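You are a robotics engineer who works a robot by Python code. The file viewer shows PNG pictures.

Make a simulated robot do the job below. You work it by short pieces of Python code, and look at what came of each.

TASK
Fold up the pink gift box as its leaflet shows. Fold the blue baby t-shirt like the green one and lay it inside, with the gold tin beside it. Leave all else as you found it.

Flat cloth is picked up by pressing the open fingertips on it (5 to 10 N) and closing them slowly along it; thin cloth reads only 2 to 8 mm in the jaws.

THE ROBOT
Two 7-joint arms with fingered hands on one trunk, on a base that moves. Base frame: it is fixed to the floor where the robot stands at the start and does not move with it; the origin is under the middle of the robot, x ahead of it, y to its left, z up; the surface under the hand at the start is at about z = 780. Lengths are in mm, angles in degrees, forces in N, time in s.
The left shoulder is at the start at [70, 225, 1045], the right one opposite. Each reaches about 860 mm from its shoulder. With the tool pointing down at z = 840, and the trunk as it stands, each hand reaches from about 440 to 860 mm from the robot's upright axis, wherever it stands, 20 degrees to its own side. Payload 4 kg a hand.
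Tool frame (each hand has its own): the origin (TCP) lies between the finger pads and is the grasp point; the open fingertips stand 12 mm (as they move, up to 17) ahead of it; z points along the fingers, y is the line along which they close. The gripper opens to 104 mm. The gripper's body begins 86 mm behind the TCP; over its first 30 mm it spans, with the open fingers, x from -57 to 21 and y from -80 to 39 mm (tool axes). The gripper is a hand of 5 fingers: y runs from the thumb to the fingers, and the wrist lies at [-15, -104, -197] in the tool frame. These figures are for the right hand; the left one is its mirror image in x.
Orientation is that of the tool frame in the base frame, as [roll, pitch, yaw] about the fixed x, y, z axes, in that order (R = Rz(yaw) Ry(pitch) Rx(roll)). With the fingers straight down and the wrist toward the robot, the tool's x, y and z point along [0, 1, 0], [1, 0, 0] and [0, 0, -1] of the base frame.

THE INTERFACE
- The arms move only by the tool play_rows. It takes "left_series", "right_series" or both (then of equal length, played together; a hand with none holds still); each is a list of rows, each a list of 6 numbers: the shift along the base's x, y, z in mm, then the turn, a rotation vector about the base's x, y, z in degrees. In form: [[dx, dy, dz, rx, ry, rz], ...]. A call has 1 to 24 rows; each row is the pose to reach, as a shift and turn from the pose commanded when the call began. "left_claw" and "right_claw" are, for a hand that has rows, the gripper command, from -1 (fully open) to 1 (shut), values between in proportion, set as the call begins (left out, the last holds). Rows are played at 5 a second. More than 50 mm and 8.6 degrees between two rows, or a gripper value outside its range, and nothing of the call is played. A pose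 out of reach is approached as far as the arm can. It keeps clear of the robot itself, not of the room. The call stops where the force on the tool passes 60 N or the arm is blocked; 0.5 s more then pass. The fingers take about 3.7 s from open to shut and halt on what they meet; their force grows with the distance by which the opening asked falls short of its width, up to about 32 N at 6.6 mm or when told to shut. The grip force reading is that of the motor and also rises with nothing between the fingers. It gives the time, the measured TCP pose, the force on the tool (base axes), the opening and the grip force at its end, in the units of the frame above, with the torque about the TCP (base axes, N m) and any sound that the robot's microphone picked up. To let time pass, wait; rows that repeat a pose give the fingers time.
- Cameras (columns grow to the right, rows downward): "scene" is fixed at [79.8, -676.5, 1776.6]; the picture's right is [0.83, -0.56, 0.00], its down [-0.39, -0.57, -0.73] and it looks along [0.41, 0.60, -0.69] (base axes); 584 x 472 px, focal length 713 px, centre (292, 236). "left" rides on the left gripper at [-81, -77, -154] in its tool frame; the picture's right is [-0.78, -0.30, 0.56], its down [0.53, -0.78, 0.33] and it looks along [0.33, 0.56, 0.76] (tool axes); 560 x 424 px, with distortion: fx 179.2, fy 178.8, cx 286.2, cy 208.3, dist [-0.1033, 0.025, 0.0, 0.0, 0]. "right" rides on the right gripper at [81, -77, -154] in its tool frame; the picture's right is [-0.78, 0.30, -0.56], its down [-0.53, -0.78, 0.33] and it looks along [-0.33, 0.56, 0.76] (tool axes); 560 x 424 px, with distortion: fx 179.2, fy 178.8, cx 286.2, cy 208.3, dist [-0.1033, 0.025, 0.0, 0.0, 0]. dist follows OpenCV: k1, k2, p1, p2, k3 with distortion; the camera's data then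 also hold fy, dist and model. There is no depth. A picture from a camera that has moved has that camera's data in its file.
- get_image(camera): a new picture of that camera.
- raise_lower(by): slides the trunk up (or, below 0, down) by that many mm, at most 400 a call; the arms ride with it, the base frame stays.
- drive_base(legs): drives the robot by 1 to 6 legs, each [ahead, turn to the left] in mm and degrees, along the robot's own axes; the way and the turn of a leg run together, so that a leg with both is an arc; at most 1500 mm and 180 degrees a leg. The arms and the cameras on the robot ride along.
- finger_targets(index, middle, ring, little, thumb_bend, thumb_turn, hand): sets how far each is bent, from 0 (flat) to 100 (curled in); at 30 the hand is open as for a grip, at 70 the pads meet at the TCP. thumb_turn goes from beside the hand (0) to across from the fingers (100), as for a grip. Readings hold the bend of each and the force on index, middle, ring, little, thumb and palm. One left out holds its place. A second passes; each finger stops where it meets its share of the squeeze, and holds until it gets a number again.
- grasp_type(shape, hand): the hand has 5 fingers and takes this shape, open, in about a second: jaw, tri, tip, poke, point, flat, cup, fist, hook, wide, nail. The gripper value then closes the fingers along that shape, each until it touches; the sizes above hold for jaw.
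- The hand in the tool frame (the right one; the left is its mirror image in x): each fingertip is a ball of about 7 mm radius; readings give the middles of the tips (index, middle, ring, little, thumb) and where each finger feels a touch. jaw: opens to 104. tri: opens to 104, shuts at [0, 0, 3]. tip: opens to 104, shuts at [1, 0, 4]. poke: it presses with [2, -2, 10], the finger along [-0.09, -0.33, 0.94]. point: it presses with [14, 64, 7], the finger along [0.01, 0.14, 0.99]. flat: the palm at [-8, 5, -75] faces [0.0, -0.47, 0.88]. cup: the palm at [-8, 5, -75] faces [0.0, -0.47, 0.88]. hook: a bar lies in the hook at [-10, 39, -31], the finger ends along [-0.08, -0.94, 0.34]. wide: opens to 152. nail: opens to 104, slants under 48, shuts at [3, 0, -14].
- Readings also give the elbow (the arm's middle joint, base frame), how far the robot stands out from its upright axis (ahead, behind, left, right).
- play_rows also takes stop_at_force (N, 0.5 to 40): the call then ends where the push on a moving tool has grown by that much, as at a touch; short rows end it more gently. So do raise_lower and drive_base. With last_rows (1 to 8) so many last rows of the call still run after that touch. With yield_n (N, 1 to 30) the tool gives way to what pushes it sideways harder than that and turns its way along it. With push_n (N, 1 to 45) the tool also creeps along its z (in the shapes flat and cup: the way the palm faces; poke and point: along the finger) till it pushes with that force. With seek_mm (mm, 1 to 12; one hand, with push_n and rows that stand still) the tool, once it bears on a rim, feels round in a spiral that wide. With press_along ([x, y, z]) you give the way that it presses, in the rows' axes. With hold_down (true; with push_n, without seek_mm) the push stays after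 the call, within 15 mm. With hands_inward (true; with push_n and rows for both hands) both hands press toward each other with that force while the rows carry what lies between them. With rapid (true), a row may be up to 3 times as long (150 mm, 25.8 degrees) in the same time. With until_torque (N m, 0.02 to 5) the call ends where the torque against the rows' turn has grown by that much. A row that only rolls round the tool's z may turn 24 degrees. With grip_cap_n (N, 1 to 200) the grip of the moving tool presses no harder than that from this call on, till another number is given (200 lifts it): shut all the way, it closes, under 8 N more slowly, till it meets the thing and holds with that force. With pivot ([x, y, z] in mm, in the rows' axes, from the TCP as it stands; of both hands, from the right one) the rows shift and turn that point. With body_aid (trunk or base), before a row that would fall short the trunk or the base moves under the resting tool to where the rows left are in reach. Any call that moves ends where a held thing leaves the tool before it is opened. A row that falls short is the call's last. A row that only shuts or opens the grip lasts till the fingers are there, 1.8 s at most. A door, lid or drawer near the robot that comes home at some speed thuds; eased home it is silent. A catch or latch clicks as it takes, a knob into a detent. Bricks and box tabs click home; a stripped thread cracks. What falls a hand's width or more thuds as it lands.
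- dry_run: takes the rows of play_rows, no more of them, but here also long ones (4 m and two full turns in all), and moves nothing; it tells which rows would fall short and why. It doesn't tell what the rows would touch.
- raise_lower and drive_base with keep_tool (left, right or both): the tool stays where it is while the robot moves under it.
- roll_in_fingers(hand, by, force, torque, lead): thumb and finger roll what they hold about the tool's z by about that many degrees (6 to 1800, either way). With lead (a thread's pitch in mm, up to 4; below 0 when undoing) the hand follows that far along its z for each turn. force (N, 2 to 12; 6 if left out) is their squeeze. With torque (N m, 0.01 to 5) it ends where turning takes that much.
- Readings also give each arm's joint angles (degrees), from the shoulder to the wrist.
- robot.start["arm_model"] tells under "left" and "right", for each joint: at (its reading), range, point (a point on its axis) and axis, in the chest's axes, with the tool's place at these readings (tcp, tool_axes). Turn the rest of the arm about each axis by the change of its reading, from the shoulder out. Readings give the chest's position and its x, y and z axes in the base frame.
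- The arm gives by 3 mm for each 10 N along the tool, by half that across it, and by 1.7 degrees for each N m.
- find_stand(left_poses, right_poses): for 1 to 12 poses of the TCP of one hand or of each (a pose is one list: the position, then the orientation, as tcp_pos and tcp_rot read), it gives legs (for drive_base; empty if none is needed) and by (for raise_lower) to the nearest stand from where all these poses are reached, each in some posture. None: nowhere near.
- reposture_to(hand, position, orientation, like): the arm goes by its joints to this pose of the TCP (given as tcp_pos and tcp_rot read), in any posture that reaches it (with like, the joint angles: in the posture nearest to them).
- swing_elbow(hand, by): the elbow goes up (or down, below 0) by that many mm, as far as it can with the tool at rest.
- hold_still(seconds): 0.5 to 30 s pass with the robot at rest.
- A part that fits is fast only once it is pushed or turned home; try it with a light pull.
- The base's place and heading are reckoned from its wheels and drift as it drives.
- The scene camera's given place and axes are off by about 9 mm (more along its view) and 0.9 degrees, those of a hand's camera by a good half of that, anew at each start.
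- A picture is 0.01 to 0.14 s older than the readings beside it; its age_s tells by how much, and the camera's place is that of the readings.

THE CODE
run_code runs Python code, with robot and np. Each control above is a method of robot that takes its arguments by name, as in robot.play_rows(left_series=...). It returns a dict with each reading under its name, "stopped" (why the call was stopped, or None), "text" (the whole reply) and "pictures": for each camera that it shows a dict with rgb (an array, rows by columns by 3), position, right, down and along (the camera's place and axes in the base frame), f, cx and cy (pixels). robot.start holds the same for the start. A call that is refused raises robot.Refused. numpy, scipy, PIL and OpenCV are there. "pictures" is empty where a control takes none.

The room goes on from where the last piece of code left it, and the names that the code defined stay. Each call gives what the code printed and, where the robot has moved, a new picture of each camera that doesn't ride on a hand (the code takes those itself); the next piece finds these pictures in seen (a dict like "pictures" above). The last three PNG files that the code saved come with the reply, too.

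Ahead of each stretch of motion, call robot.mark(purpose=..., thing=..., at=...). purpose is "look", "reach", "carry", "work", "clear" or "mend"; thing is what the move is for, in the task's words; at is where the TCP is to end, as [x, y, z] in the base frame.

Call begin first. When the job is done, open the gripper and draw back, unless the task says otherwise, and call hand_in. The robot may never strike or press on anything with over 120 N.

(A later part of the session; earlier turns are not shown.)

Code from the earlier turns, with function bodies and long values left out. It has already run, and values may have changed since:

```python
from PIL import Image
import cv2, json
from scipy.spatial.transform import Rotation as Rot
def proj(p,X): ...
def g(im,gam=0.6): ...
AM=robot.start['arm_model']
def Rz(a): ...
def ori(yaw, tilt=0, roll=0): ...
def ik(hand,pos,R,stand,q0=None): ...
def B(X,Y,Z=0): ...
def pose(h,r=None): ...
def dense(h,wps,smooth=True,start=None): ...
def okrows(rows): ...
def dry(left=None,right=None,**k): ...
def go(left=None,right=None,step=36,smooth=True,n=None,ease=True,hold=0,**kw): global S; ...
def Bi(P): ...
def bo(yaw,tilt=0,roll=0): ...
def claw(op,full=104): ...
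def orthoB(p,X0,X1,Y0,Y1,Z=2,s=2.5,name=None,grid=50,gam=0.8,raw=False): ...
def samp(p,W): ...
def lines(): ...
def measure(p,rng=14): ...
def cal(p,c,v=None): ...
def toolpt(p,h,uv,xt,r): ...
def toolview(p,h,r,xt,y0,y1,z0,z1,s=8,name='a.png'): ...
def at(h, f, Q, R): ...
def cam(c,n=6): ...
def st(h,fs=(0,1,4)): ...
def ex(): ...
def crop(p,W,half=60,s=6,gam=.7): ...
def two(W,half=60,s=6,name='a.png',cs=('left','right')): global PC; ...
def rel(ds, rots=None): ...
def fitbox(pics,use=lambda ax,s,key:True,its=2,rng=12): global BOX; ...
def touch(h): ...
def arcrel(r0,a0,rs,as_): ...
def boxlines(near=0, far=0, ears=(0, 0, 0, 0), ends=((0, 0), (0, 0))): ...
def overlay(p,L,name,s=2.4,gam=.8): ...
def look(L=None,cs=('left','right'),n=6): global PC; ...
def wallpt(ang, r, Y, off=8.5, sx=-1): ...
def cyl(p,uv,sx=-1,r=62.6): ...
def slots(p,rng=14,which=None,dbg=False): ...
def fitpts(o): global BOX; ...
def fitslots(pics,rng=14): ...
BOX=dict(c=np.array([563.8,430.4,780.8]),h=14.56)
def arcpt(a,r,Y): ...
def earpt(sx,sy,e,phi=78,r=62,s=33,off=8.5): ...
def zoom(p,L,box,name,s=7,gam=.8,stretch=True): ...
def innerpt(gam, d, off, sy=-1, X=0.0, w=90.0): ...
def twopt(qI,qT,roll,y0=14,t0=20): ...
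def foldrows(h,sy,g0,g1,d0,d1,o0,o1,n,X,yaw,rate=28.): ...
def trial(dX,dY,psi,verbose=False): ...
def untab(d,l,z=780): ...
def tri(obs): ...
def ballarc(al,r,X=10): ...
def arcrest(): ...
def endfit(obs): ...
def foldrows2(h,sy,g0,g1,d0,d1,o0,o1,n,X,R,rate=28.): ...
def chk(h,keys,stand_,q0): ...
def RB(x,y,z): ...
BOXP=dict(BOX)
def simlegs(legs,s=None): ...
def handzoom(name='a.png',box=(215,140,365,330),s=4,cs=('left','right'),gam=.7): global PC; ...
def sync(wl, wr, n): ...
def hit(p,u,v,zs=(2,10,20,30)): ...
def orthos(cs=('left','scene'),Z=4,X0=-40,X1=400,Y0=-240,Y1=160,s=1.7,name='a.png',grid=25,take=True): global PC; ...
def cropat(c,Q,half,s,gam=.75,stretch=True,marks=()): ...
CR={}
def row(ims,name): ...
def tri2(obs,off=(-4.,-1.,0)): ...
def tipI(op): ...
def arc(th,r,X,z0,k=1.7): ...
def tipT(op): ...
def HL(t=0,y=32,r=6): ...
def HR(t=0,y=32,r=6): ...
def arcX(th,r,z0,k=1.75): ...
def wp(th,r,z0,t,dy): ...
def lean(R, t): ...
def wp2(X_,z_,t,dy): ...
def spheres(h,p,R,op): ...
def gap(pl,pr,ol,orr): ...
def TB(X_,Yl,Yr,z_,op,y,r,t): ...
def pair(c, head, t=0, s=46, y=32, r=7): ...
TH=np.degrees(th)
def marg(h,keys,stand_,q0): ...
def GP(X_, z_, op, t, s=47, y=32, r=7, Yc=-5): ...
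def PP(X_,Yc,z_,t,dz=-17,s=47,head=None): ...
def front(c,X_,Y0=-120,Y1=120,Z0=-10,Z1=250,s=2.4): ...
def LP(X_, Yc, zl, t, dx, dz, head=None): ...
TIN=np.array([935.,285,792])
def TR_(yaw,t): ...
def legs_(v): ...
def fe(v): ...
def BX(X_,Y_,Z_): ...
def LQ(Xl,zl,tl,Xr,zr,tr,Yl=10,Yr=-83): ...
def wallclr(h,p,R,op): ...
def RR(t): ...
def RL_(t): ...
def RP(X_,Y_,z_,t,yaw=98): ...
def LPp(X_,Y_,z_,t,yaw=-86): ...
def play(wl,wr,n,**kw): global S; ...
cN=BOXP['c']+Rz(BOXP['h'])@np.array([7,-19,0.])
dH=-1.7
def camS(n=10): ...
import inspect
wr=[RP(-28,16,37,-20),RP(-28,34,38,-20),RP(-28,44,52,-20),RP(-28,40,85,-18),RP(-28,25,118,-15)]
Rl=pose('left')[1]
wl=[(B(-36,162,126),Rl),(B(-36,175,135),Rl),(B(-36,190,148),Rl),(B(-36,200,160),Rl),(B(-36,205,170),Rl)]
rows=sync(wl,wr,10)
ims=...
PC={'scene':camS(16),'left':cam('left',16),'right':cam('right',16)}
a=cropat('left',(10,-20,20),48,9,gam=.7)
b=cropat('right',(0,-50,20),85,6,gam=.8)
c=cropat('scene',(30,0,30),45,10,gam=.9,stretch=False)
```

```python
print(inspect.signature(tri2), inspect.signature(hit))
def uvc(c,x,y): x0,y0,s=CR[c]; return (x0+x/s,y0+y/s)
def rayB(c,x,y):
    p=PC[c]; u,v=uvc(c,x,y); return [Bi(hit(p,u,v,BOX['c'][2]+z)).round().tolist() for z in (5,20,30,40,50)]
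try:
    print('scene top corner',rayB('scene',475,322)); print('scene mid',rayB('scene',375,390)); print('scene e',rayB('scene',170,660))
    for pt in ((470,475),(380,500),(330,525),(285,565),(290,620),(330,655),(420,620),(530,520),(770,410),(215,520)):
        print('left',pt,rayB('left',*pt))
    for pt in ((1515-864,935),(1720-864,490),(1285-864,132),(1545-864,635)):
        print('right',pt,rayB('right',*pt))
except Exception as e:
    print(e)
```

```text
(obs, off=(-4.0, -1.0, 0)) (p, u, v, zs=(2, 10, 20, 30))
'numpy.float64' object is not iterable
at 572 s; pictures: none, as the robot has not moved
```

```python
def ray_(p,u,v):
    K=np.array([[p['f'],0,p['cx']],[0,p.get('fy',p['f']),p['cy']],[0,0,1]],float)
    d=np.array(p.get('dist',[0,0,0,0,0]),float)
    xy=cv2.undistortPoints(np.array([[[u,v]]],float),K,d)[0,0]
    w=np.array(p['right'])*xy[0]+np.array(p['down'])*xy[1]+np.array(p['along'])
    return np.array(p['position'],float),w/np.linalg.norm(w)
def rayB(c,x,y,zs=(5,20,30,40,50)):
    p=PC[c]; u,v=uvc(c,x,y); o,w=ray_(p,u,v)
    return [Bi(o+w*((BOX['c'][2]+z-o[2])/w[2])).round().tolist() for z in zs]
print('scene top corner',rayB('scene',475,322)); print('scene mid',rayB('scene',375,390)); print('scene e',rayB('scene',170,660))
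for pt in ((470,475),(380,500),(330,525),(285,565),(290,620),(330,655),(420,620),(530,520),(770,410),(215,520)):
    print('left',pt,rayB('left',*pt))
for pt in ((1515-864,935),(1720-864,490),(1285-864,132),(1545-864,635)):
    print('right',pt,rayB('right',*pt))
```

```text
scene top corner [[90.0, 51.0, 5.0], [76.0, 37.0, 20.0], [67.0, 28.0, 30.0], [58.0, 18.0, 40.0], [49.0, 9.0, 50.0]]
scene mid [[58.0, 53.0, 5.0], [45.0, 38.0, 20.0], [37.0, 29.0, 30.0], [28.0, 19.0, 40.0], [19.0, 10.0, 50.0]]
scene e [[-36.0, 24.0, 5.0], [-48.0, 10.0, 20.0], [-56.0, 1.0, 30.0], [-63.0, -8.0, 40.0], [-71.0, -17.0, 50.0]]
left (470, 475) [[9.0, -16.0, 5.0], [2.0, -3.0, 20.0], [-3.0, 6.0, 30.0], [-8.0, 15.0, 40.0], [-13.0, 24.0, 50.0]]
left (380, 500) [[37.0, -21.0, 5.0], [28.0, -7.0, 20.0], [23.0, 2.0, 30.0], [17.0, 11.0, 40.0], [11.0, 20.0, 50.0]]
left (330, 525) [[54.0, -20.0, 5.0], [44.0, -6.0, 20.0], [38.0, 3.0, 30.0], [32.0, 12.0, 40.0], [25.0, 21.0, 50.0]]
left (285, 565) [[69.0, -12.0, 5.0], [59.0, 1.0, 20.0], [52.0, 10.0, 30.0], [45.0, 19.0, 40.0], [39.0, 28.0, 50.0]]
left (290, 620) [[68.0, 7.0, 5.0], [58.0, 20.0, 20.0], [51.0, 28.0, 30.0], [44.0, 36.0, 40.0], [37.0, 44.0, 50.0]]
left (330, 655) [[55.0, 24.0, 5.0], [45.0, 35.0, 20.0], [39.0, 43.0, 30.0], [33.0, 51.0, 40.0], [26.0, 58.0, 50.0]]
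left (420, 620) [[27.0, 24.0, 5.0], [19.0, 35.0, 20.0], [13.0, 43.0, 30.0], [8.0, 51.0, 40.0], [3.0, 58.0, 50.0]]
left (530, 520) [[-7.0, 6.0, 5.0], [-13.0, 18.0, 20.0], [-18.0, 27.0, 30.0], [-22.0, 35.0, 40.0], [-26.0, 43.0, 50.0]]
left (770, 410) [[-72.0, 1.0, 5.0], [-75.0, 14.0, 20.0], [-77.0, 22.0, 30.0], [-80.0, 31.0, 40.0], [-82.0, 39.0, 50.0]]
left (215, 520) [[94.0, -40.0, 5.0], [83.0, -25.0, 20.0], [75.0, -15.0, 30.0], [68.0, -5.0, 40.0], [60.0, 4.0, 50.0]]
right (651, 935) [[105.0, -121.0, 5.0], [94.0, -115.0, 20.0], [86.0, -112.0, 30.0], [79.0, -108.0, 40.0], [71.0, -104.0, 50.0]]
right (856, 490) [[89.0, 3.0, 5.0], [79.0, 1.0, 20.0], [72.0, 1.0, 30.0], [64.0, -0.0, 40.0], [57.0, -1.0, 50.0]]
right (421, 132) [[-72.0, 8.0, 5.0], [-73.0, 7.0, 20.0], [-74.0, 6.0, 30.0], [-76.0, 5.0, 40.0], [-77.0, 4.0, 50.0]]
right (681, 635) [[65.0, -55.0, 5.0], [56.0, -53.0, 20.0], [49.0, -51.0, 30.0], [43.0, -50.0, 40.0], [37.0, -49.0, 50.0]]
at 572 s; pictures: none, as the robot has not moved
```

```python
print(tipI(88),tipT(88))
for yaw in (98,104,108):
  for roll in (0,-8,8):
    R=bo(yaw,0,roll)
    p=B(50,-47,26)
    TT=[Bi(p+R@np.array(t)).round().tolist() for t in ([6,51,5],[-11,51,5],[-28,52,1],[-43,50,-17],[0,-52,4])]
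    print(yaw,roll,TT,wallclr('right',p,R,88))
```

```text
[-5.7 51.5  3.2] [  0.  -51.5   2.8]
98 0 [[37.0, 3.0, 21.0], [54.0, 5.0, 21.0], [70.0, 8.0, 25.0], [86.0, 8.0, 43.0], [57.0, -98.0, 22.0]] [8, 122, 24, 116]
98 -8 [[38.0, 3.0, 20.0], [54.0, 5.0, 23.0], [70.0, 8.0, 29.0], [83.0, 8.0, 49.0], [58.0, -98.0, 22.0]] [10, 100, 22, 116]
98 8 [[36.0, 3.0, 22.0], [53.0, 5.0, 20.0], [70.0, 8.0, 21.0], [88.0, 9.0, 37.0], [57.0, -99.0, 22.0]] [1, 128, 24, 116]
104 0 [[32.0, 1.0, 21.0], [48.0, 5.0, 21.0], [65.0, 10.0, 25.0], [80.0, 12.0, 43.0], [63.0, -97.0, 22.0]] [14, 118, 24, 116]
104 -8 [[33.0, 1.0, 20.0], [49.0, 5.0, 23.0], [64.0, 10.0, 29.0], [77.0, 11.0, 49.0], [63.0, -97.0, 22.0]] [17, 105, 22, 119]
104 8 [[31.0, 1.0, 22.0], [48.0, 5.0, 20.0], [64.0, 10.0, 21.0], [82.0, 12.0, 37.0], [62.0, -98.0, 22.0]] [6, 121, 26, 114]
108 0 [[29.0, -0.0, 21.0], [45.0, 5.0, 21.0], [61.0, 11.0, 25.0], [75.0, 14.0, 43.0], [66.0, -96.0, 22.0]] [19, 114, 25, 114]
108 -8 [[29.0, -0.0, 20.0], [45.0, 5.0, 23.0], [60.0, 11.0, 29.0], [73.0, 13.0, 49.0], [67.0, -96.0, 22.0]] [21, 108, 22, 118]
108 8 [[28.0, -1.0, 22.0], [44.0, 5.0, 20.0], [60.0, 11.0, 21.0], [77.0, 14.0, 37.0], [66.0, -97.0, 22.0]] [9, 117, 27, 111]
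at 572 s; pictures: none, as the robot has not moved
```

```python
robot.mark(purpose='work',thing='blue baby t-shirt (pat the fold flat)',at=list(map(float,B(49,-50,24))))
wr=[RP(5,-8,112,-8,100),RP(38,-40,92,-2,103),RP(49,-50,72,0,104),RP(49,-50,58,0,104)]
for w in wr: print(wallclr('right',*w,88))
ok=play(None,wr,11,right_claw=claw(88))
st('right')
if ok:
    S=robot.play_rows(right_series=rel([[0,0,-7],[0,0,-14],[0,0,-21],[0,0,-27],[0,0,-31],[0,0,-34]]),stop_at_force=7); ex(); st('right')
PC={'scene':camS(8),'left':cam('left',10),'right':cam('right',10)}
a=cropat('left',(10,-20,20),48,9,gam=.7)
b=cropat('right',(0,-50,20),110,4,gam=.8)
row([a,b],'a.png')
```

```text
[76, 91, 93, 94]
[45, 116, 53, 119]
[25, 121, 35, 124]
[17, 118, 27, 122]
  t 574.8 stopped: None | 
right tcpB [ 49.5 -49.2  57.8] tipsB [[31.6, -0.6, 53.4], [48.1, 3.0, 53.4], [61.4, -99.9, 54.9]] F_B [-0.2 -0.8 -0.1] ff [0.1, 0.0, 0.0, 0.0, 0.1, 0.1] open 87.5
  t 576.7 stopped: None | 
right tcpB [ 49.6 -49.3  25. ] tipsB [[31.6, -0.6, 20.7], [48.2, 3.0, 20.7], [61.5, -100.0, 22.0]] F_B [1.  0.3 2.1] ff [0.0, 0.0, 0.0, 0.1, 0.0, 0.0] open 87.5
left crop origin 256 120 scale 9
right crop origin 140 101 scale 4
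at 577 s; pictures: scene, a.png
```

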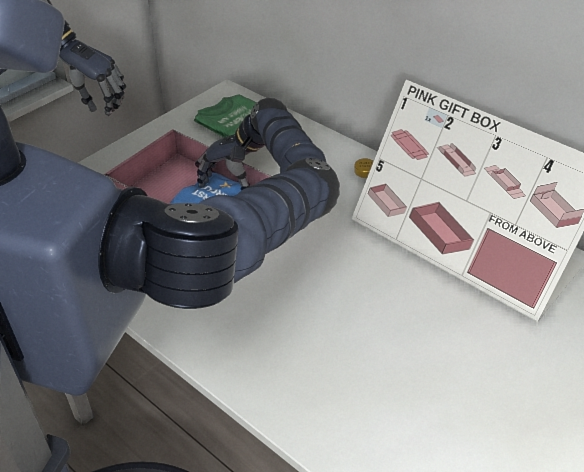

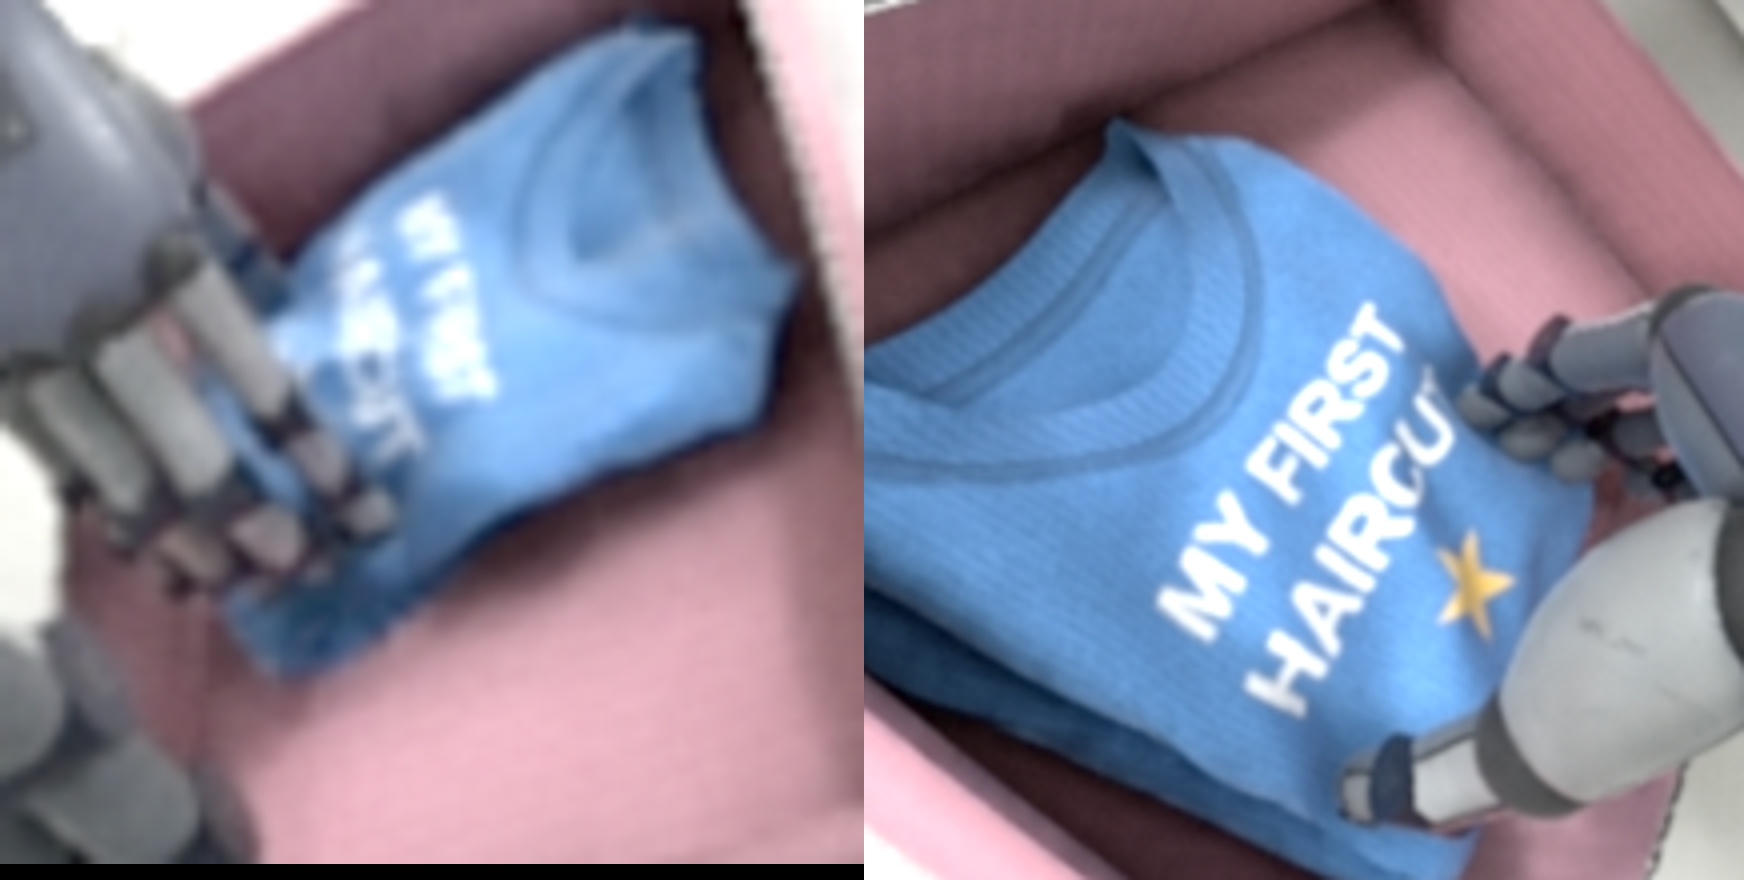

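```python
S=robot.play_rows(right_series=rel([[0,0,-2.5],[0,0,-5],[0,0,-7],[0,0,-8]]),stop_at_force=5); ex(); st('right')
z0=Bi(pose('right')[0])[2]
robot.mark(purpose='clear',thing='blue baby t-shirt',at=list(map(float,B(35,-50,105))))
wr=[RP(49,-50,z0+10,0,104),RP(49,-50,z0+30,0,104),RP(46,-50,75,0,103),RP(35,-50,105,0,100)]
play(None,wr,7)
PC={'scene':camS(8),'left':cam('left',10),'right':cam('right',10)}
a=cropat('left',(10,-20,20),48,9,gam=.7)
b=cropat('right',(0,-50,20),90,5,gam=.8)
row([a,b],'a.png')
```

```text
t 578.2 stopped: stopped in row 4 (right hand): the force on the tool changed by as much as was asked; the commanded pose now lies on the row's line, as far along as the tool got | stopped in row 4 (right hand): the force on the tool changed by as much as was asked; the commanded pose now lies on the row's line, as far along as the tool got
right tcpB [ 49.8 -49.   22.6] tipsB [[32.0, -0.2, 18.8], [48.5, 3.3, 18.8], [62.6, -99.6, 18.1]] F_B [-0.3 -0.9  4.1] ff [0.0, 0.0, 0.0, 0.0, 0.0, 0.0] open 90.0
  t 580.1 stopped: None | 
left crop origin 256 120 scale 9
right crop origin 144 147 scale 5
at 580 s; pictures: scene, a.png
```

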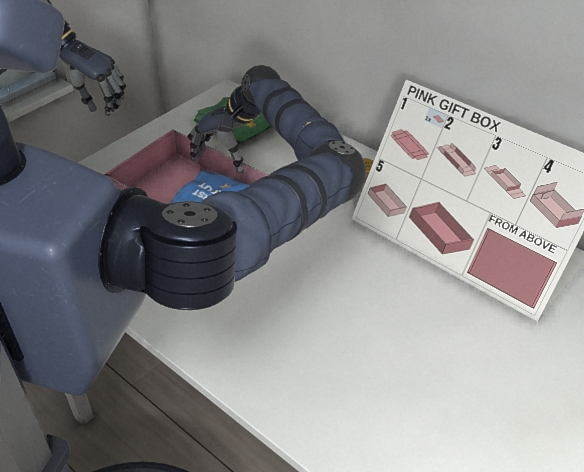

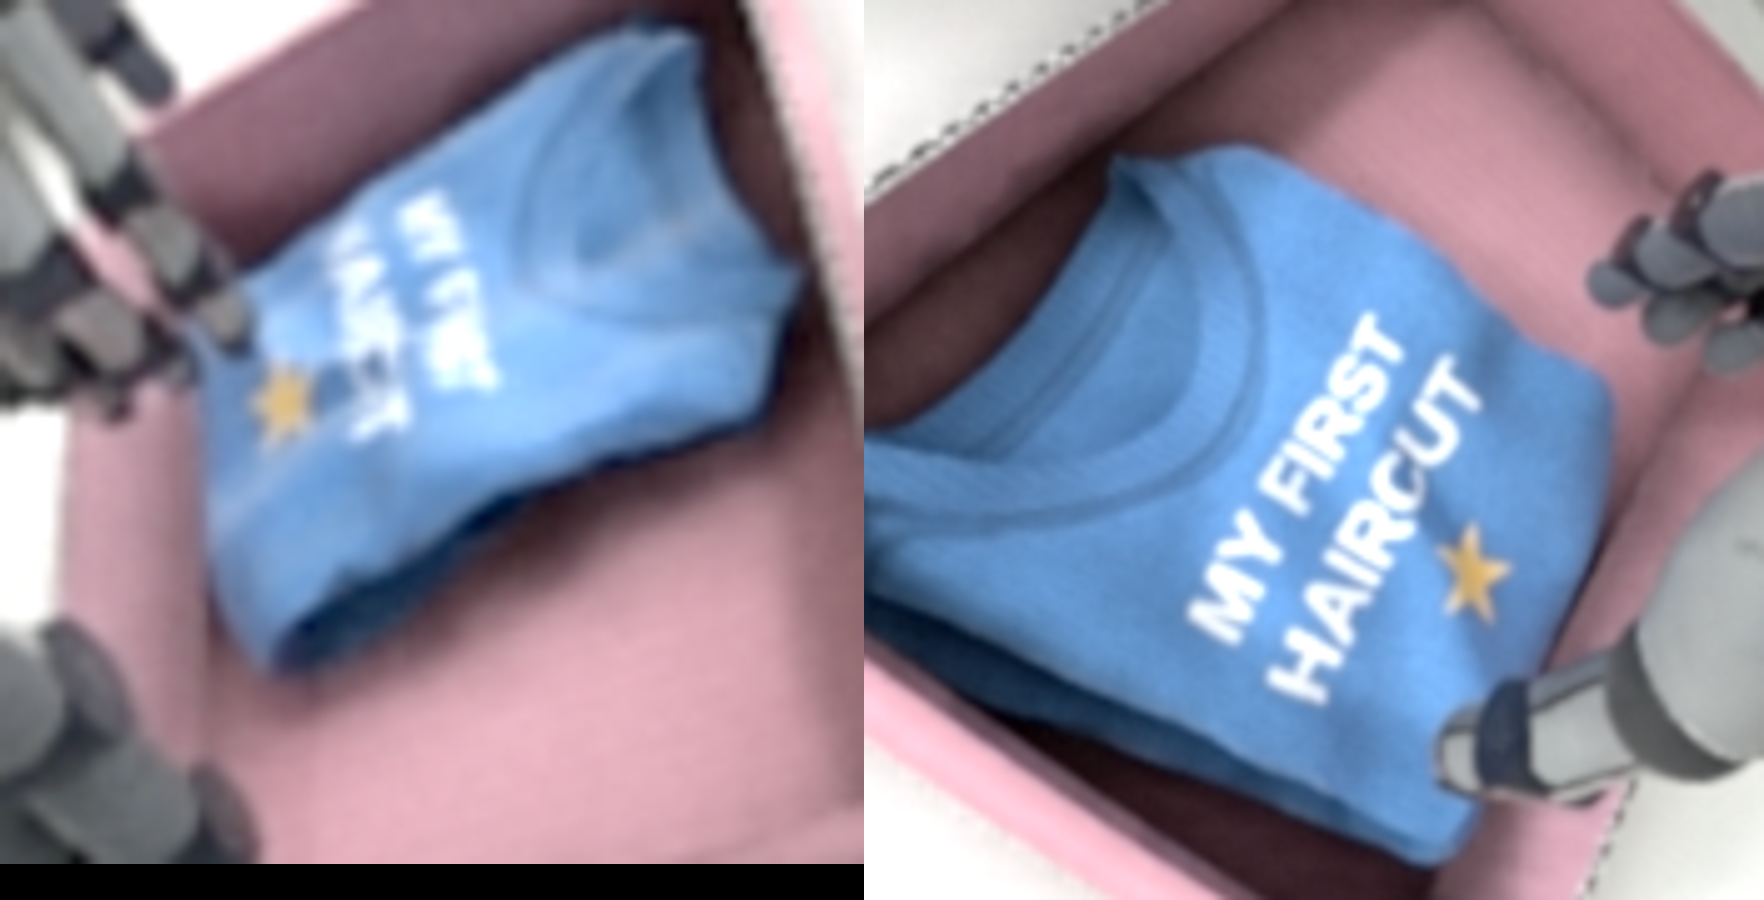

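```python
a=orthoB(PC['right'],-130,130,-170,170,Z=22,s=2.6)
b=orthoB(PC['left'],-130,130,-170,170,Z=22,s=2.6)
row([a,b],'a.png')
c=cropat('scene',(30,0,30),45,10,gam=.9,stretch=False); c.save('b.png')
st('right')
```

```text
scene crop origin 155 135 scale 10
right tcpB [ 35.  -51.1 103.2] tipsB [[19.7, -1.6, 98.1], [36.4, 1.1, 98.2], [45.8, -102.8, 100.9]] F_B [-0.5 -1.  -1.5] ff [0.0, 0.0, 0.1, 0.1, 0.0, 0.1] open 89.2
at 580 s; pictures: a.png, b.png
```

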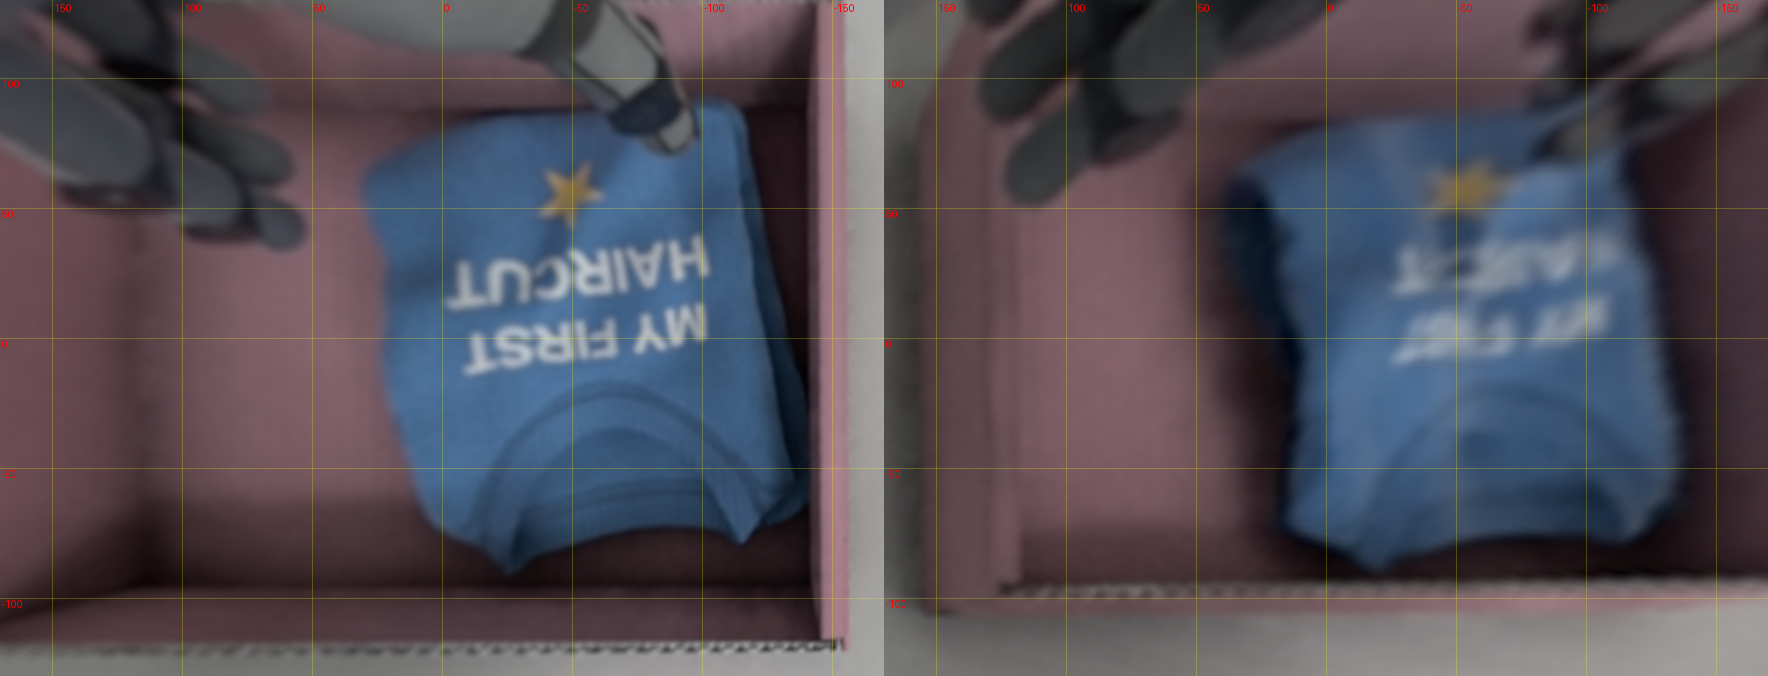

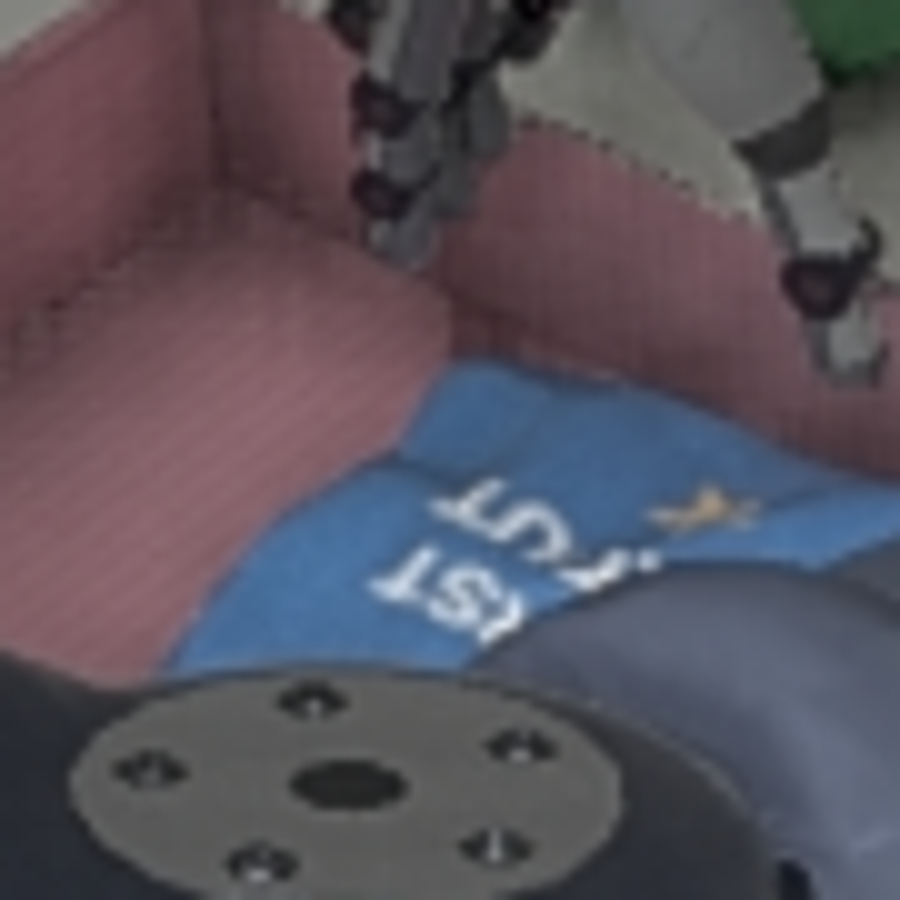

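```python
print('TIN',TIN,'dH',dH,'cN',cN,'BOXP',BOXP)
def toN(p): return cN+Rz(dH)@(np.array(p,float)-BOXP['c'])
TINn=toN(TIN); THn=TH+dH
print('TINn',TINn,'THn',THn, 'tin in box frame',Bi(TINn))
for k in S:
    if k not in ('text','pictures') and ('base' in k or 'chest' in k or 'stand' in k or 'joint' in k or 'elbow' in k or 'out' in k): print(k,S[k])
p=PC['left']; print(proj(p,TINn), proj(PC['right'],TINn))
```

```text
TIN [935. 285. 792.] dH -1.7 cN [568.82633086 403.44727364 780.8       ] BOXP {'c': array([556.15092045, 419.23758621, 780.8       ]), 'h': np.float64(18.530314943449433)}
TINn [943.52633883 258.02974149 792.        ] THn 12.5 tin in box frame [ 310.5463313  -247.67877336   11.2       ]
left_joint angles [67.2, 30.3, -41.6, 48.2, 91.8, -96.3, -80.0]
left_elbow [172.0, 524.0, 1093.0]
right_joint angles [73.5, 20.0, -80.3, 65.0, 98.6, -58.7, -44.3]
right_elbow [613.0, -20.0, 1105.0]
right joints allow a turn about the tool's z of [170.0, -40.0]
stands out [700.0, 270.0, 460.0, 390.0]
chest position [122.3, 13.5, 1191.8]
chest axes [[0.8031, 0.5959, -0.0002], [-0.5959, 0.8031, 0.0], [0.0001, 0.0001, 1.0]]
[234.88837071 154.76361997] [338.36030425 556.85049985]
at 580 s; pictures: none, as the robot has not moved
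```

```python
def TRn(yaw,t):
    R=ori(THn+yaw); return Rot.from_rotvec(np.radians(t)*R[:,1]).as_matrix()@R
print(np.round(Rz(THn).T@TRn(-90,38),2))
def tN(d,l,z): return TINn*[1,1,0]+Rz(THn)@np.array([d,l,0])+[0,0,780.8+z]
q0=S['left_joint angles']
for hd in (-15,-25,-35,-45):
  for zc in (1100,1150,1192):
    for (yaw,ln) in ((-90,38),(-80,38)):
        keys=[('pre',tN(-70,5,90),TRn(yaw,ln)),('g',tN(-3,0,15),TRn(yaw,ln)),('up',tN(-40,10,110),TRn(yaw,ln)),('box',B(5,88,110),TRn(-50,ln)),('put',B(5,88,18),TRn(-50,ln))]
        print(hd,zc,yaw,chk('left',keys,(122.3,13.5,THn+hd,zc),q0))
```

```text
[[ 0.79  0.    0.62]
 [ 0.   -1.    0.  ]
 [ 0.62  0.   -0.79]]
-15 1100 -90 pre:e0 m57(j6) r554 ez962 | g:e0 m24(j4) r633 ez989 | up:e0 m53(j2) r582 ez981 | box:e0 m15(j4) r311 ez813 | put:e0 m20(j4) r337 ez789
-15 1100 -80 pre:e0 m57(j2) r539 ez953 | g:e0 m36(j4) r618 ez966 | up:e0 m53(j2) r566 ez971 | box:e0 m15(j4) r311 ez816 | put:e0 m20(j4) r337 ez793
-15 1150 -90 pre:e0 m56(j2) r562 ez994 | g:e4 m5(j4) r641 ez1052 | up:e0 m52(j4) r588 ez1017 | box:e0 m17(j4) r322 ez856 | put:e0 m25(j4) r360 ez842
-15 1150 -80 pre:e0 m56(j2) r547 ez984 | g:e0 m25(j4) r631 ez1010 | up:e0 m51(j2) r573 ez996 | box:e0 m17(j4) r322 ez859 | put:e0 m25(j4) r360 ez844
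-15 1192 -90 pre:e0 m55(j2) r572 ez1022 | g:e15 m5(j4) r641 ez1073 | up:e0 m49(j4) r596 ez1049 | box:e0 m20(j4) r337 ez959 | put:e0 m30(j4) r384 ez939
-15 1192 -80 pre:e0 m54(j2) r558 ez1012 | g:e3 m5(j4) r641 ez1073 | up:e0 m51(j2) r581 ez1030 | box:e0 m20(j4) r337 ez898 | put:e0 m30(j4) r384 ez887
-25 1100 -90 pre:e0 m58(j6) r521 ez959 | g:e0 m46(j4) r600 ez952 | up:e0 m54(j6) r549 ez971 | box:e0 m13(j4) r303 ez806 | put:e0 m18(j4) r329 ez784
-25 1100 -80 pre:e0 m57(j6) r505 ez948 | g:e0 m54(j4) r585 ez940 | up:e0 m55(j6) r532 ez960 | box:e0 m13(j4) r303 ez809 | put:e0 m18(j4) r329 ez787
-25 1150 -90 pre:e0 m63(j6) r529 ez991 | g:e0 m39(j4) r614 ez989 | up:e0 m59(j6) r555 ez1001 | box:e0 m15(j4) r314 ez857 | put:e0 m23(j4) r353 ez843
-25 1150 -80 pre:e0 m63(j6) r514 ez978 | g:e0 m47(j4) r599 ez975 | up:e0 m60(j6) r539 ez988 | box:e0 m15(j4) r314 ez859 | put:e0 m23(j4) r353 ez845
-25 1192 -90 pre:e0 m67(j6) r540 ez1019 | g:e0 m28(j4) r628 ez1027 | up:e0 m62(j4) r564 ez1025 | box:e0 m18(j4) r329 ez910 | put:e0 m29(j4) r377 ez898
-25 1192 -80 pre:e0 m67(j4) r525 ez1006 | g:e0 m39(j4) r613 ez1008 | up:e0 m64(j2) r548 ez1012 | box:e0 m18(j4) r329 ez906 | put:e0 m29(j4) r377 ez895
-35 1100 -90 pre:e0 m56(j6) r494 ez949 | g:e0 m58(j4) r573 ez930 | up:e0 m52(j6) r522 ez956 | box:e0 m14(j4) r306 ez811 | put:e0 m19(j4) r332 ez789
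-35 1100 -80 pre:e0 m52(j6) r477 ez922 | g:e0 m61(j6) r557 ez911 | up:e0 m50(j6) r504 ez933 | box:e0 m14(j4) r306 ez811 | put:e0 m19(j4) r332 ez788
-35 1150 -90 pre:e0 m60(j4) r503 ez985 | g:e0 m52(j4) r588 ez966 | up:e0 m57(j6) r528 ez989 | box:e0 m16(j4) r317 ez869 | put:e0 m24(j4) r356 ez852
-35 1150 -80 pre:e0 m55(j4) r486 ez953 | g:e0 m59(j4) r572 ez946 | up:e0 m55(j6) r511 ez963 | box:e0 m16(j4) r317 ez867 | put:e0 m24(j4) r356 ez851
-35 1192 -90 pre:e0 m63(j4) r514 ez1022 | g:e0 m45(j4) r603 ez1002 | up:e0 m63(j6) r537 ez1023 | box:e0 m19(j4) r332 ez924 | put:e0 m29(j2) r379 ez909
-35 1192 -80 pre:e0 m59(j4) r498 ez1017 | g:e0 m53(j4) r587 ez994 | up:e0 m65(j4) r521 ez1016 | box:e0 m9(j2) r332 ez1228 | put:e0 m9(j2) r380 ez1136
-45 1100 -90 pre:e0 m34(j6) r475 ez873 | g:e0 m45(j6) r554 ez883 | up:e0 m33(j6) r503 ez895 | box:e0 m7(j6) r322 ez803 | put:e0 m19(j6) r347 ez780
-45 1100 -80 pre:e0 m36(j6) r457 ez862 | g:e0 m49(j6) r537 ez870 | up:e0 m35(j6) r484 ez883 | box:e0 m8(j6) r322 ez804 | put:e0 m20(j6) r347 ez781
-45 1150 -90 pre:e0 m42(j6) r484 ez911 | g:e0 m51(j6) r569 ez924 | up:e0 m39(j6) r510 ez929 | box:e0 m19(j4) r332 ez850 | put:e0 m24(j2) r369 ez835
-45 1150 -80 pre:e0 m43(j6) r466 ez899 | g:e0 m56(j6) r552 ez910 | up:e0 m42(j6) r491 ez916 | box:e0 m19(j4) r332 ez854 | put:e0 m24(j2) r369 ez838
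-45 1192 -90 pre:e0 m48(j6) r496 ez948 | g:e0 m54(j4) r584 ez963 | up:e0 m45(j6) r519 ez962 | box:e0 m22(j4) r347 ez900 | put:e0 m22(j2) r392 ez887
-45 1192 -80 pre:e0 m50(j6) r478 ez935 | g:e0 m59(j2) r568 ez948 | up:e0 m48(j6) r501 ez948 | box:e0 m22(j4) r347 ez905 | put:e0 m22(j2) r392 ez891
at 580 s; pictures: none, as the robot has not moved
```

```python
H0=36.6; C0=np.array([122.3,13.5,0])
def RBn(x,y,z,H=H0): return C0+Rz(H)@np.array([x,y,z])
pr,Rr_=pose('right'); print(Rz(H0).T@(pr-C0))
wr=[(RBn(590,-40,915),ori(H0+76)),(RBn(520,-130,950),ori(H0+62,4)),(RBn(440,-220,965),ori(H0+45,8))]
rows=sync(None,wr,11); print(okrows(np.array(rows['right_series'])), robot.dry_run(**rows)['text'][:200])
print(chk('right',[(str(i),*w) for i,w in enumerate(wr)],(122.3,13.5,H0,1192),S['right_joint angles']))
pl,Rl=pose('left')
q=np.array(S['left_joint angles'])
for hd in (36.6,25,12,0,-8,-15.5):
    e,q,pts=ik('left',pl,Rl,(122.3,13.5,hd,1192),q); print(hd,round(e,1),q.round(),'elbow',pts[3].round())
# riding first 34 deg
pl2=C0+Rz(-34)@(pl-C0); Rl2=Rz(-34)@Rl
print('after ride',Rz(THn).T@(pl2-TINn))
q=np.array(S['left_joint angles'])
for hd in (2.6,-6,-15.5):
    e,q,pts=ik('left',pl2,Rl2,(122.3,13.5,hd,1192),q); print(hd,round(e,1),q.round(),'elbow',pts[3].round())
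print(AM['left']['range'])
```

```text
[612.29818646 -15.15588541 884.        ]
True every row is in reach
right fingertips at the last pose, as now bent (base frame): [[608.0, 151.0, 969.0], [625.0, 148.0, 969.0], [641.0, 146.0, 973.0], [655.0, 140.0, 988.0], [599.0, 49.0, 955.0]]
0:e0 m51(j2) r522 ez1119 | 1:e0 m37(j4) r412 ez1135 | 2:e0 m14(j4) r308 ez1169
36.6 0.0 [ 67.  30. -42.  48.  92. -96. -80.] elbow [ 173.  524. 1093.]
25 0.0 [ 55.  50. -34.  64.  98. -94. -74.] elbow [ 160.  550. 1080.]
12 0.0 [ 34.  76. -28.  75. 116. -83. -76.] elbow [ 142.  572. 1126.]
0 0.0 [ 37. 103. -61.  80. 149. -67. -95.] elbow [ 165.  564. 1244.]
-8 0.0 [  43.  113.  -78.   80.  161.  -66. -105.] elbow [ 193.  544. 1278.]
-15.5 0.0 [  55.  121.  -93.   79.  161.  -69. -109.] elbow [ 206.  528. 1279.]
after ride [-189.14847663   76.49425893  158.8       ]
2.6 0.0 [ 67.  30. -42.  48.  92. -96. -80.] elbow [ 450.  408. 1093.]
-6 0.0 [ 59.  45. -36.  61.  96. -95. -75.] elbow [ 453.  431. 1080.]
-15.5 0.0 [ 46.  61. -29.  70. 104. -91. -74.] elbow [ 453.  451. 1088.]
[[-66.0, 170.0], [-23.0, 147.0], [-147.0, 147.0], [2.0, 144.0], [-164.0, 164.0], [-115.0, 115.0], [-172.0, 172.0]]
at 580 s; pictures: scene
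```

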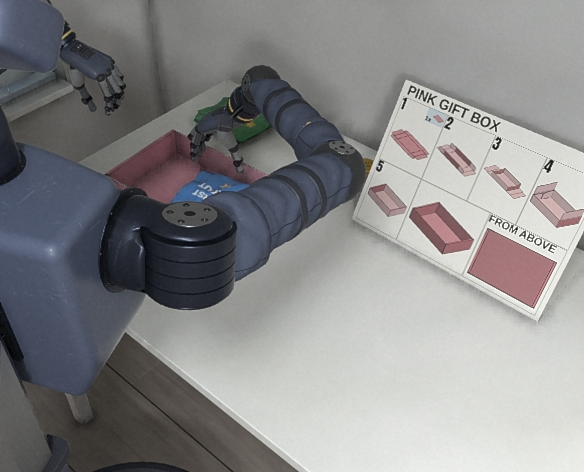

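```python
wr=[(RBn(592,-40,915),ori(H0+76)),(RBn(540,-135,950),ori(H0+62,4)),(RBn(485,-230,965),ori(H0+48,8))]
robot.mark(purpose='clear',thing='blue baby t-shirt',at=list(map(float,wr[-1][0])))
ok=play(None,wr,9)
if ok:
    robot.mark(purpose='reach',thing='gold tin',at=list(map(float,pl2)))
    S=robot.drive_base(legs=[[0,-34]]); ex()
    print(S['text'][:900])
PC={'scene':camS(8),'left':cam('left',10)}
Image.fromarray(g(np.asarray(PC['left']['rgb'],np.float32),0.8).astype(np.uint8)).resize((1120,848),Image.BICUBIC).save('a.png')
```

```text
t 582.6 stopped: None | 
  t 585.0 stopped: None | 
time_s: 585.0
left_tcp_pos: [743.5, 289.0, 951.1]
left_tcp_rot: [176.1, 0.2, 0.5]
left_ft_force: [0.0, 0.5, -1.2]
left_wrist_torque: [-0.21, -0.1, 0.1]
left_opening: 22.0
left_finger_force: 0.1
left_shape: jaw
left_bend: [61.0, 61.0, 61.0, 61.0, 62.0, 100.0]
left_finger forces: [0.0, 0.0, 0.0, 0.0, 0.1, 0.0]
left_fingertips: [[-6.3, 18.9, 4.4], [10.8, 19.5, 4.3], [27.7, 19.6, 0.3], [41.7, 21.9, -12.2], [0.7, -19.5, 3.5]]
left_joint angles: [67.2, 30.3, -41.5, 48.1, 91.7, -96.4, -80.0]
left_elbow: [451.0, 407.0, 1093.0]
right_tcp_pos: [616.3, -196.3, 965.1]
right_tcp_rot: [171.7, -0.1, 140.3]
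right_ft_force: [-0.2, -2.0, -0.2]
right_wrist_torque: [0.25, -0.08, -0.14]
right_opening: 89.2
right_finger_force: 0.0
right_shape: jaw
right_bend: [36.0, 36.0, 36.0, 38.0, 36.0, 98.0]
right_finger forces: [0.1, 0.1, 0.0, 0.0, 0.0, 0.0]
right_fingertips: [[6.0, 51.5, 4.5], [-10.9, 51.1, 4.4], [-27.2
at 585 s; pictures: scene, a.png
```

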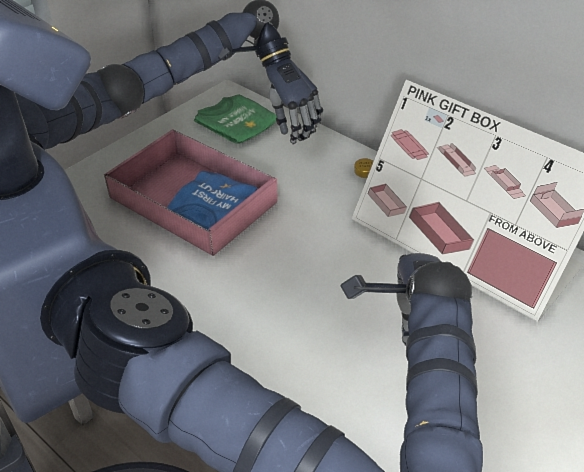

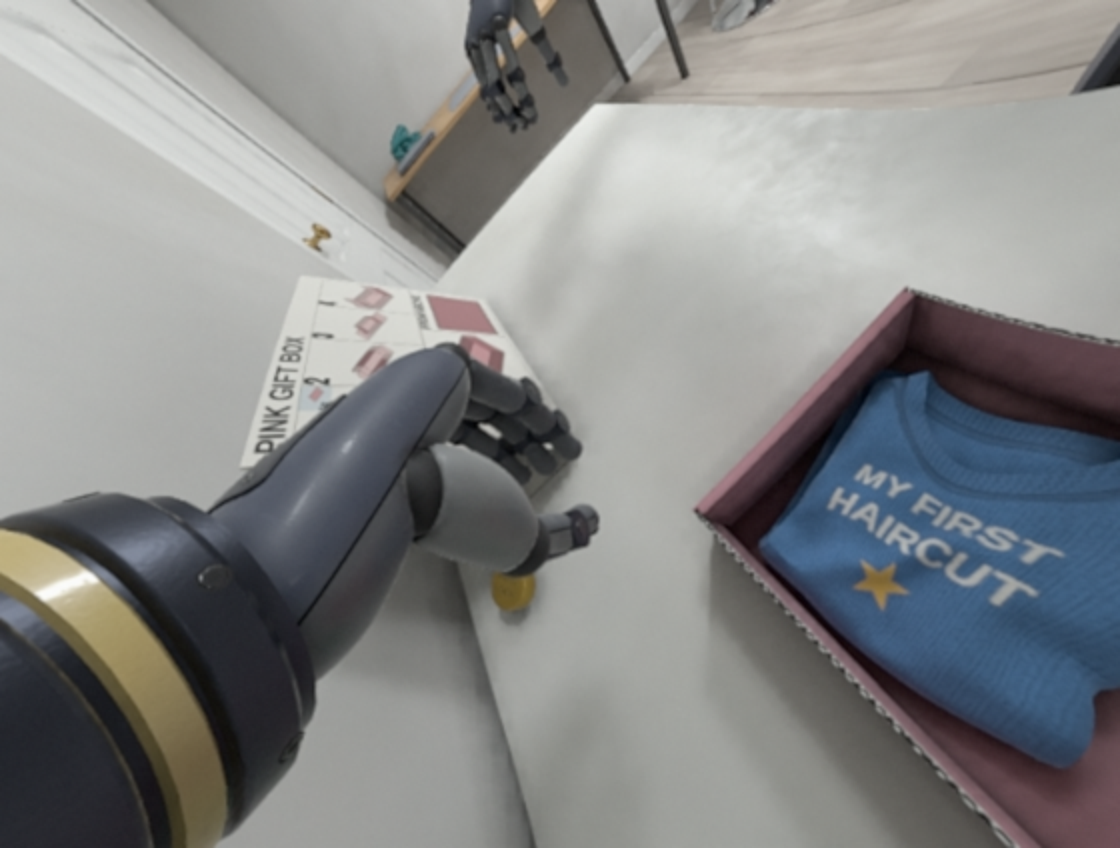

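```python
S=robot.drive_base(legs=[[0,-18]],keep_tool='left'); ex()
for k in ('left_tcp_pos','left_tcp_rot','left_joint angles','left_elbow','chest position','chest axes','right_tcp_pos'): print(k,S[k])
print([ (k,S[k]) for k in S if 'base' in k])
PC={'scene':camS(16),'left':cam('left',16)}
a=cropat('scene',(80,0,30),110,6,gam=.85,stretch=False); a.save('a.png')
Image.fromarray(g(np.asarray(PC['left']['rgb'],np.float32),0.8).astype(np.uint8)).resize((1120,848),Image.BICUBIC).save('b.png')
```

```text
t 588.5 stopped: None | 
left_tcp_pos [742.6, 291.1, 950.7]
left_tcp_rot [176.1, 0.2, 0.5]
left_joint angles [45.6, 60.7, -28.2, 70.1, 103.4, -91.7, -73.8]
left_elbow [454.0, 449.0, 1086.0]
chest position [122.3, 13.3, 1192.5]
chest axes [[0.9639, -0.2663, -0.0002], [0.2663, 0.9639, 0.0], [0.0002, -0.0001, 1.0]]
right_tcp_pos [528.8, -336.8, 964.9]
[]
scene crop origin 105 59 scale 6
at 588 s; pictures: scene, a.png, b.png
```

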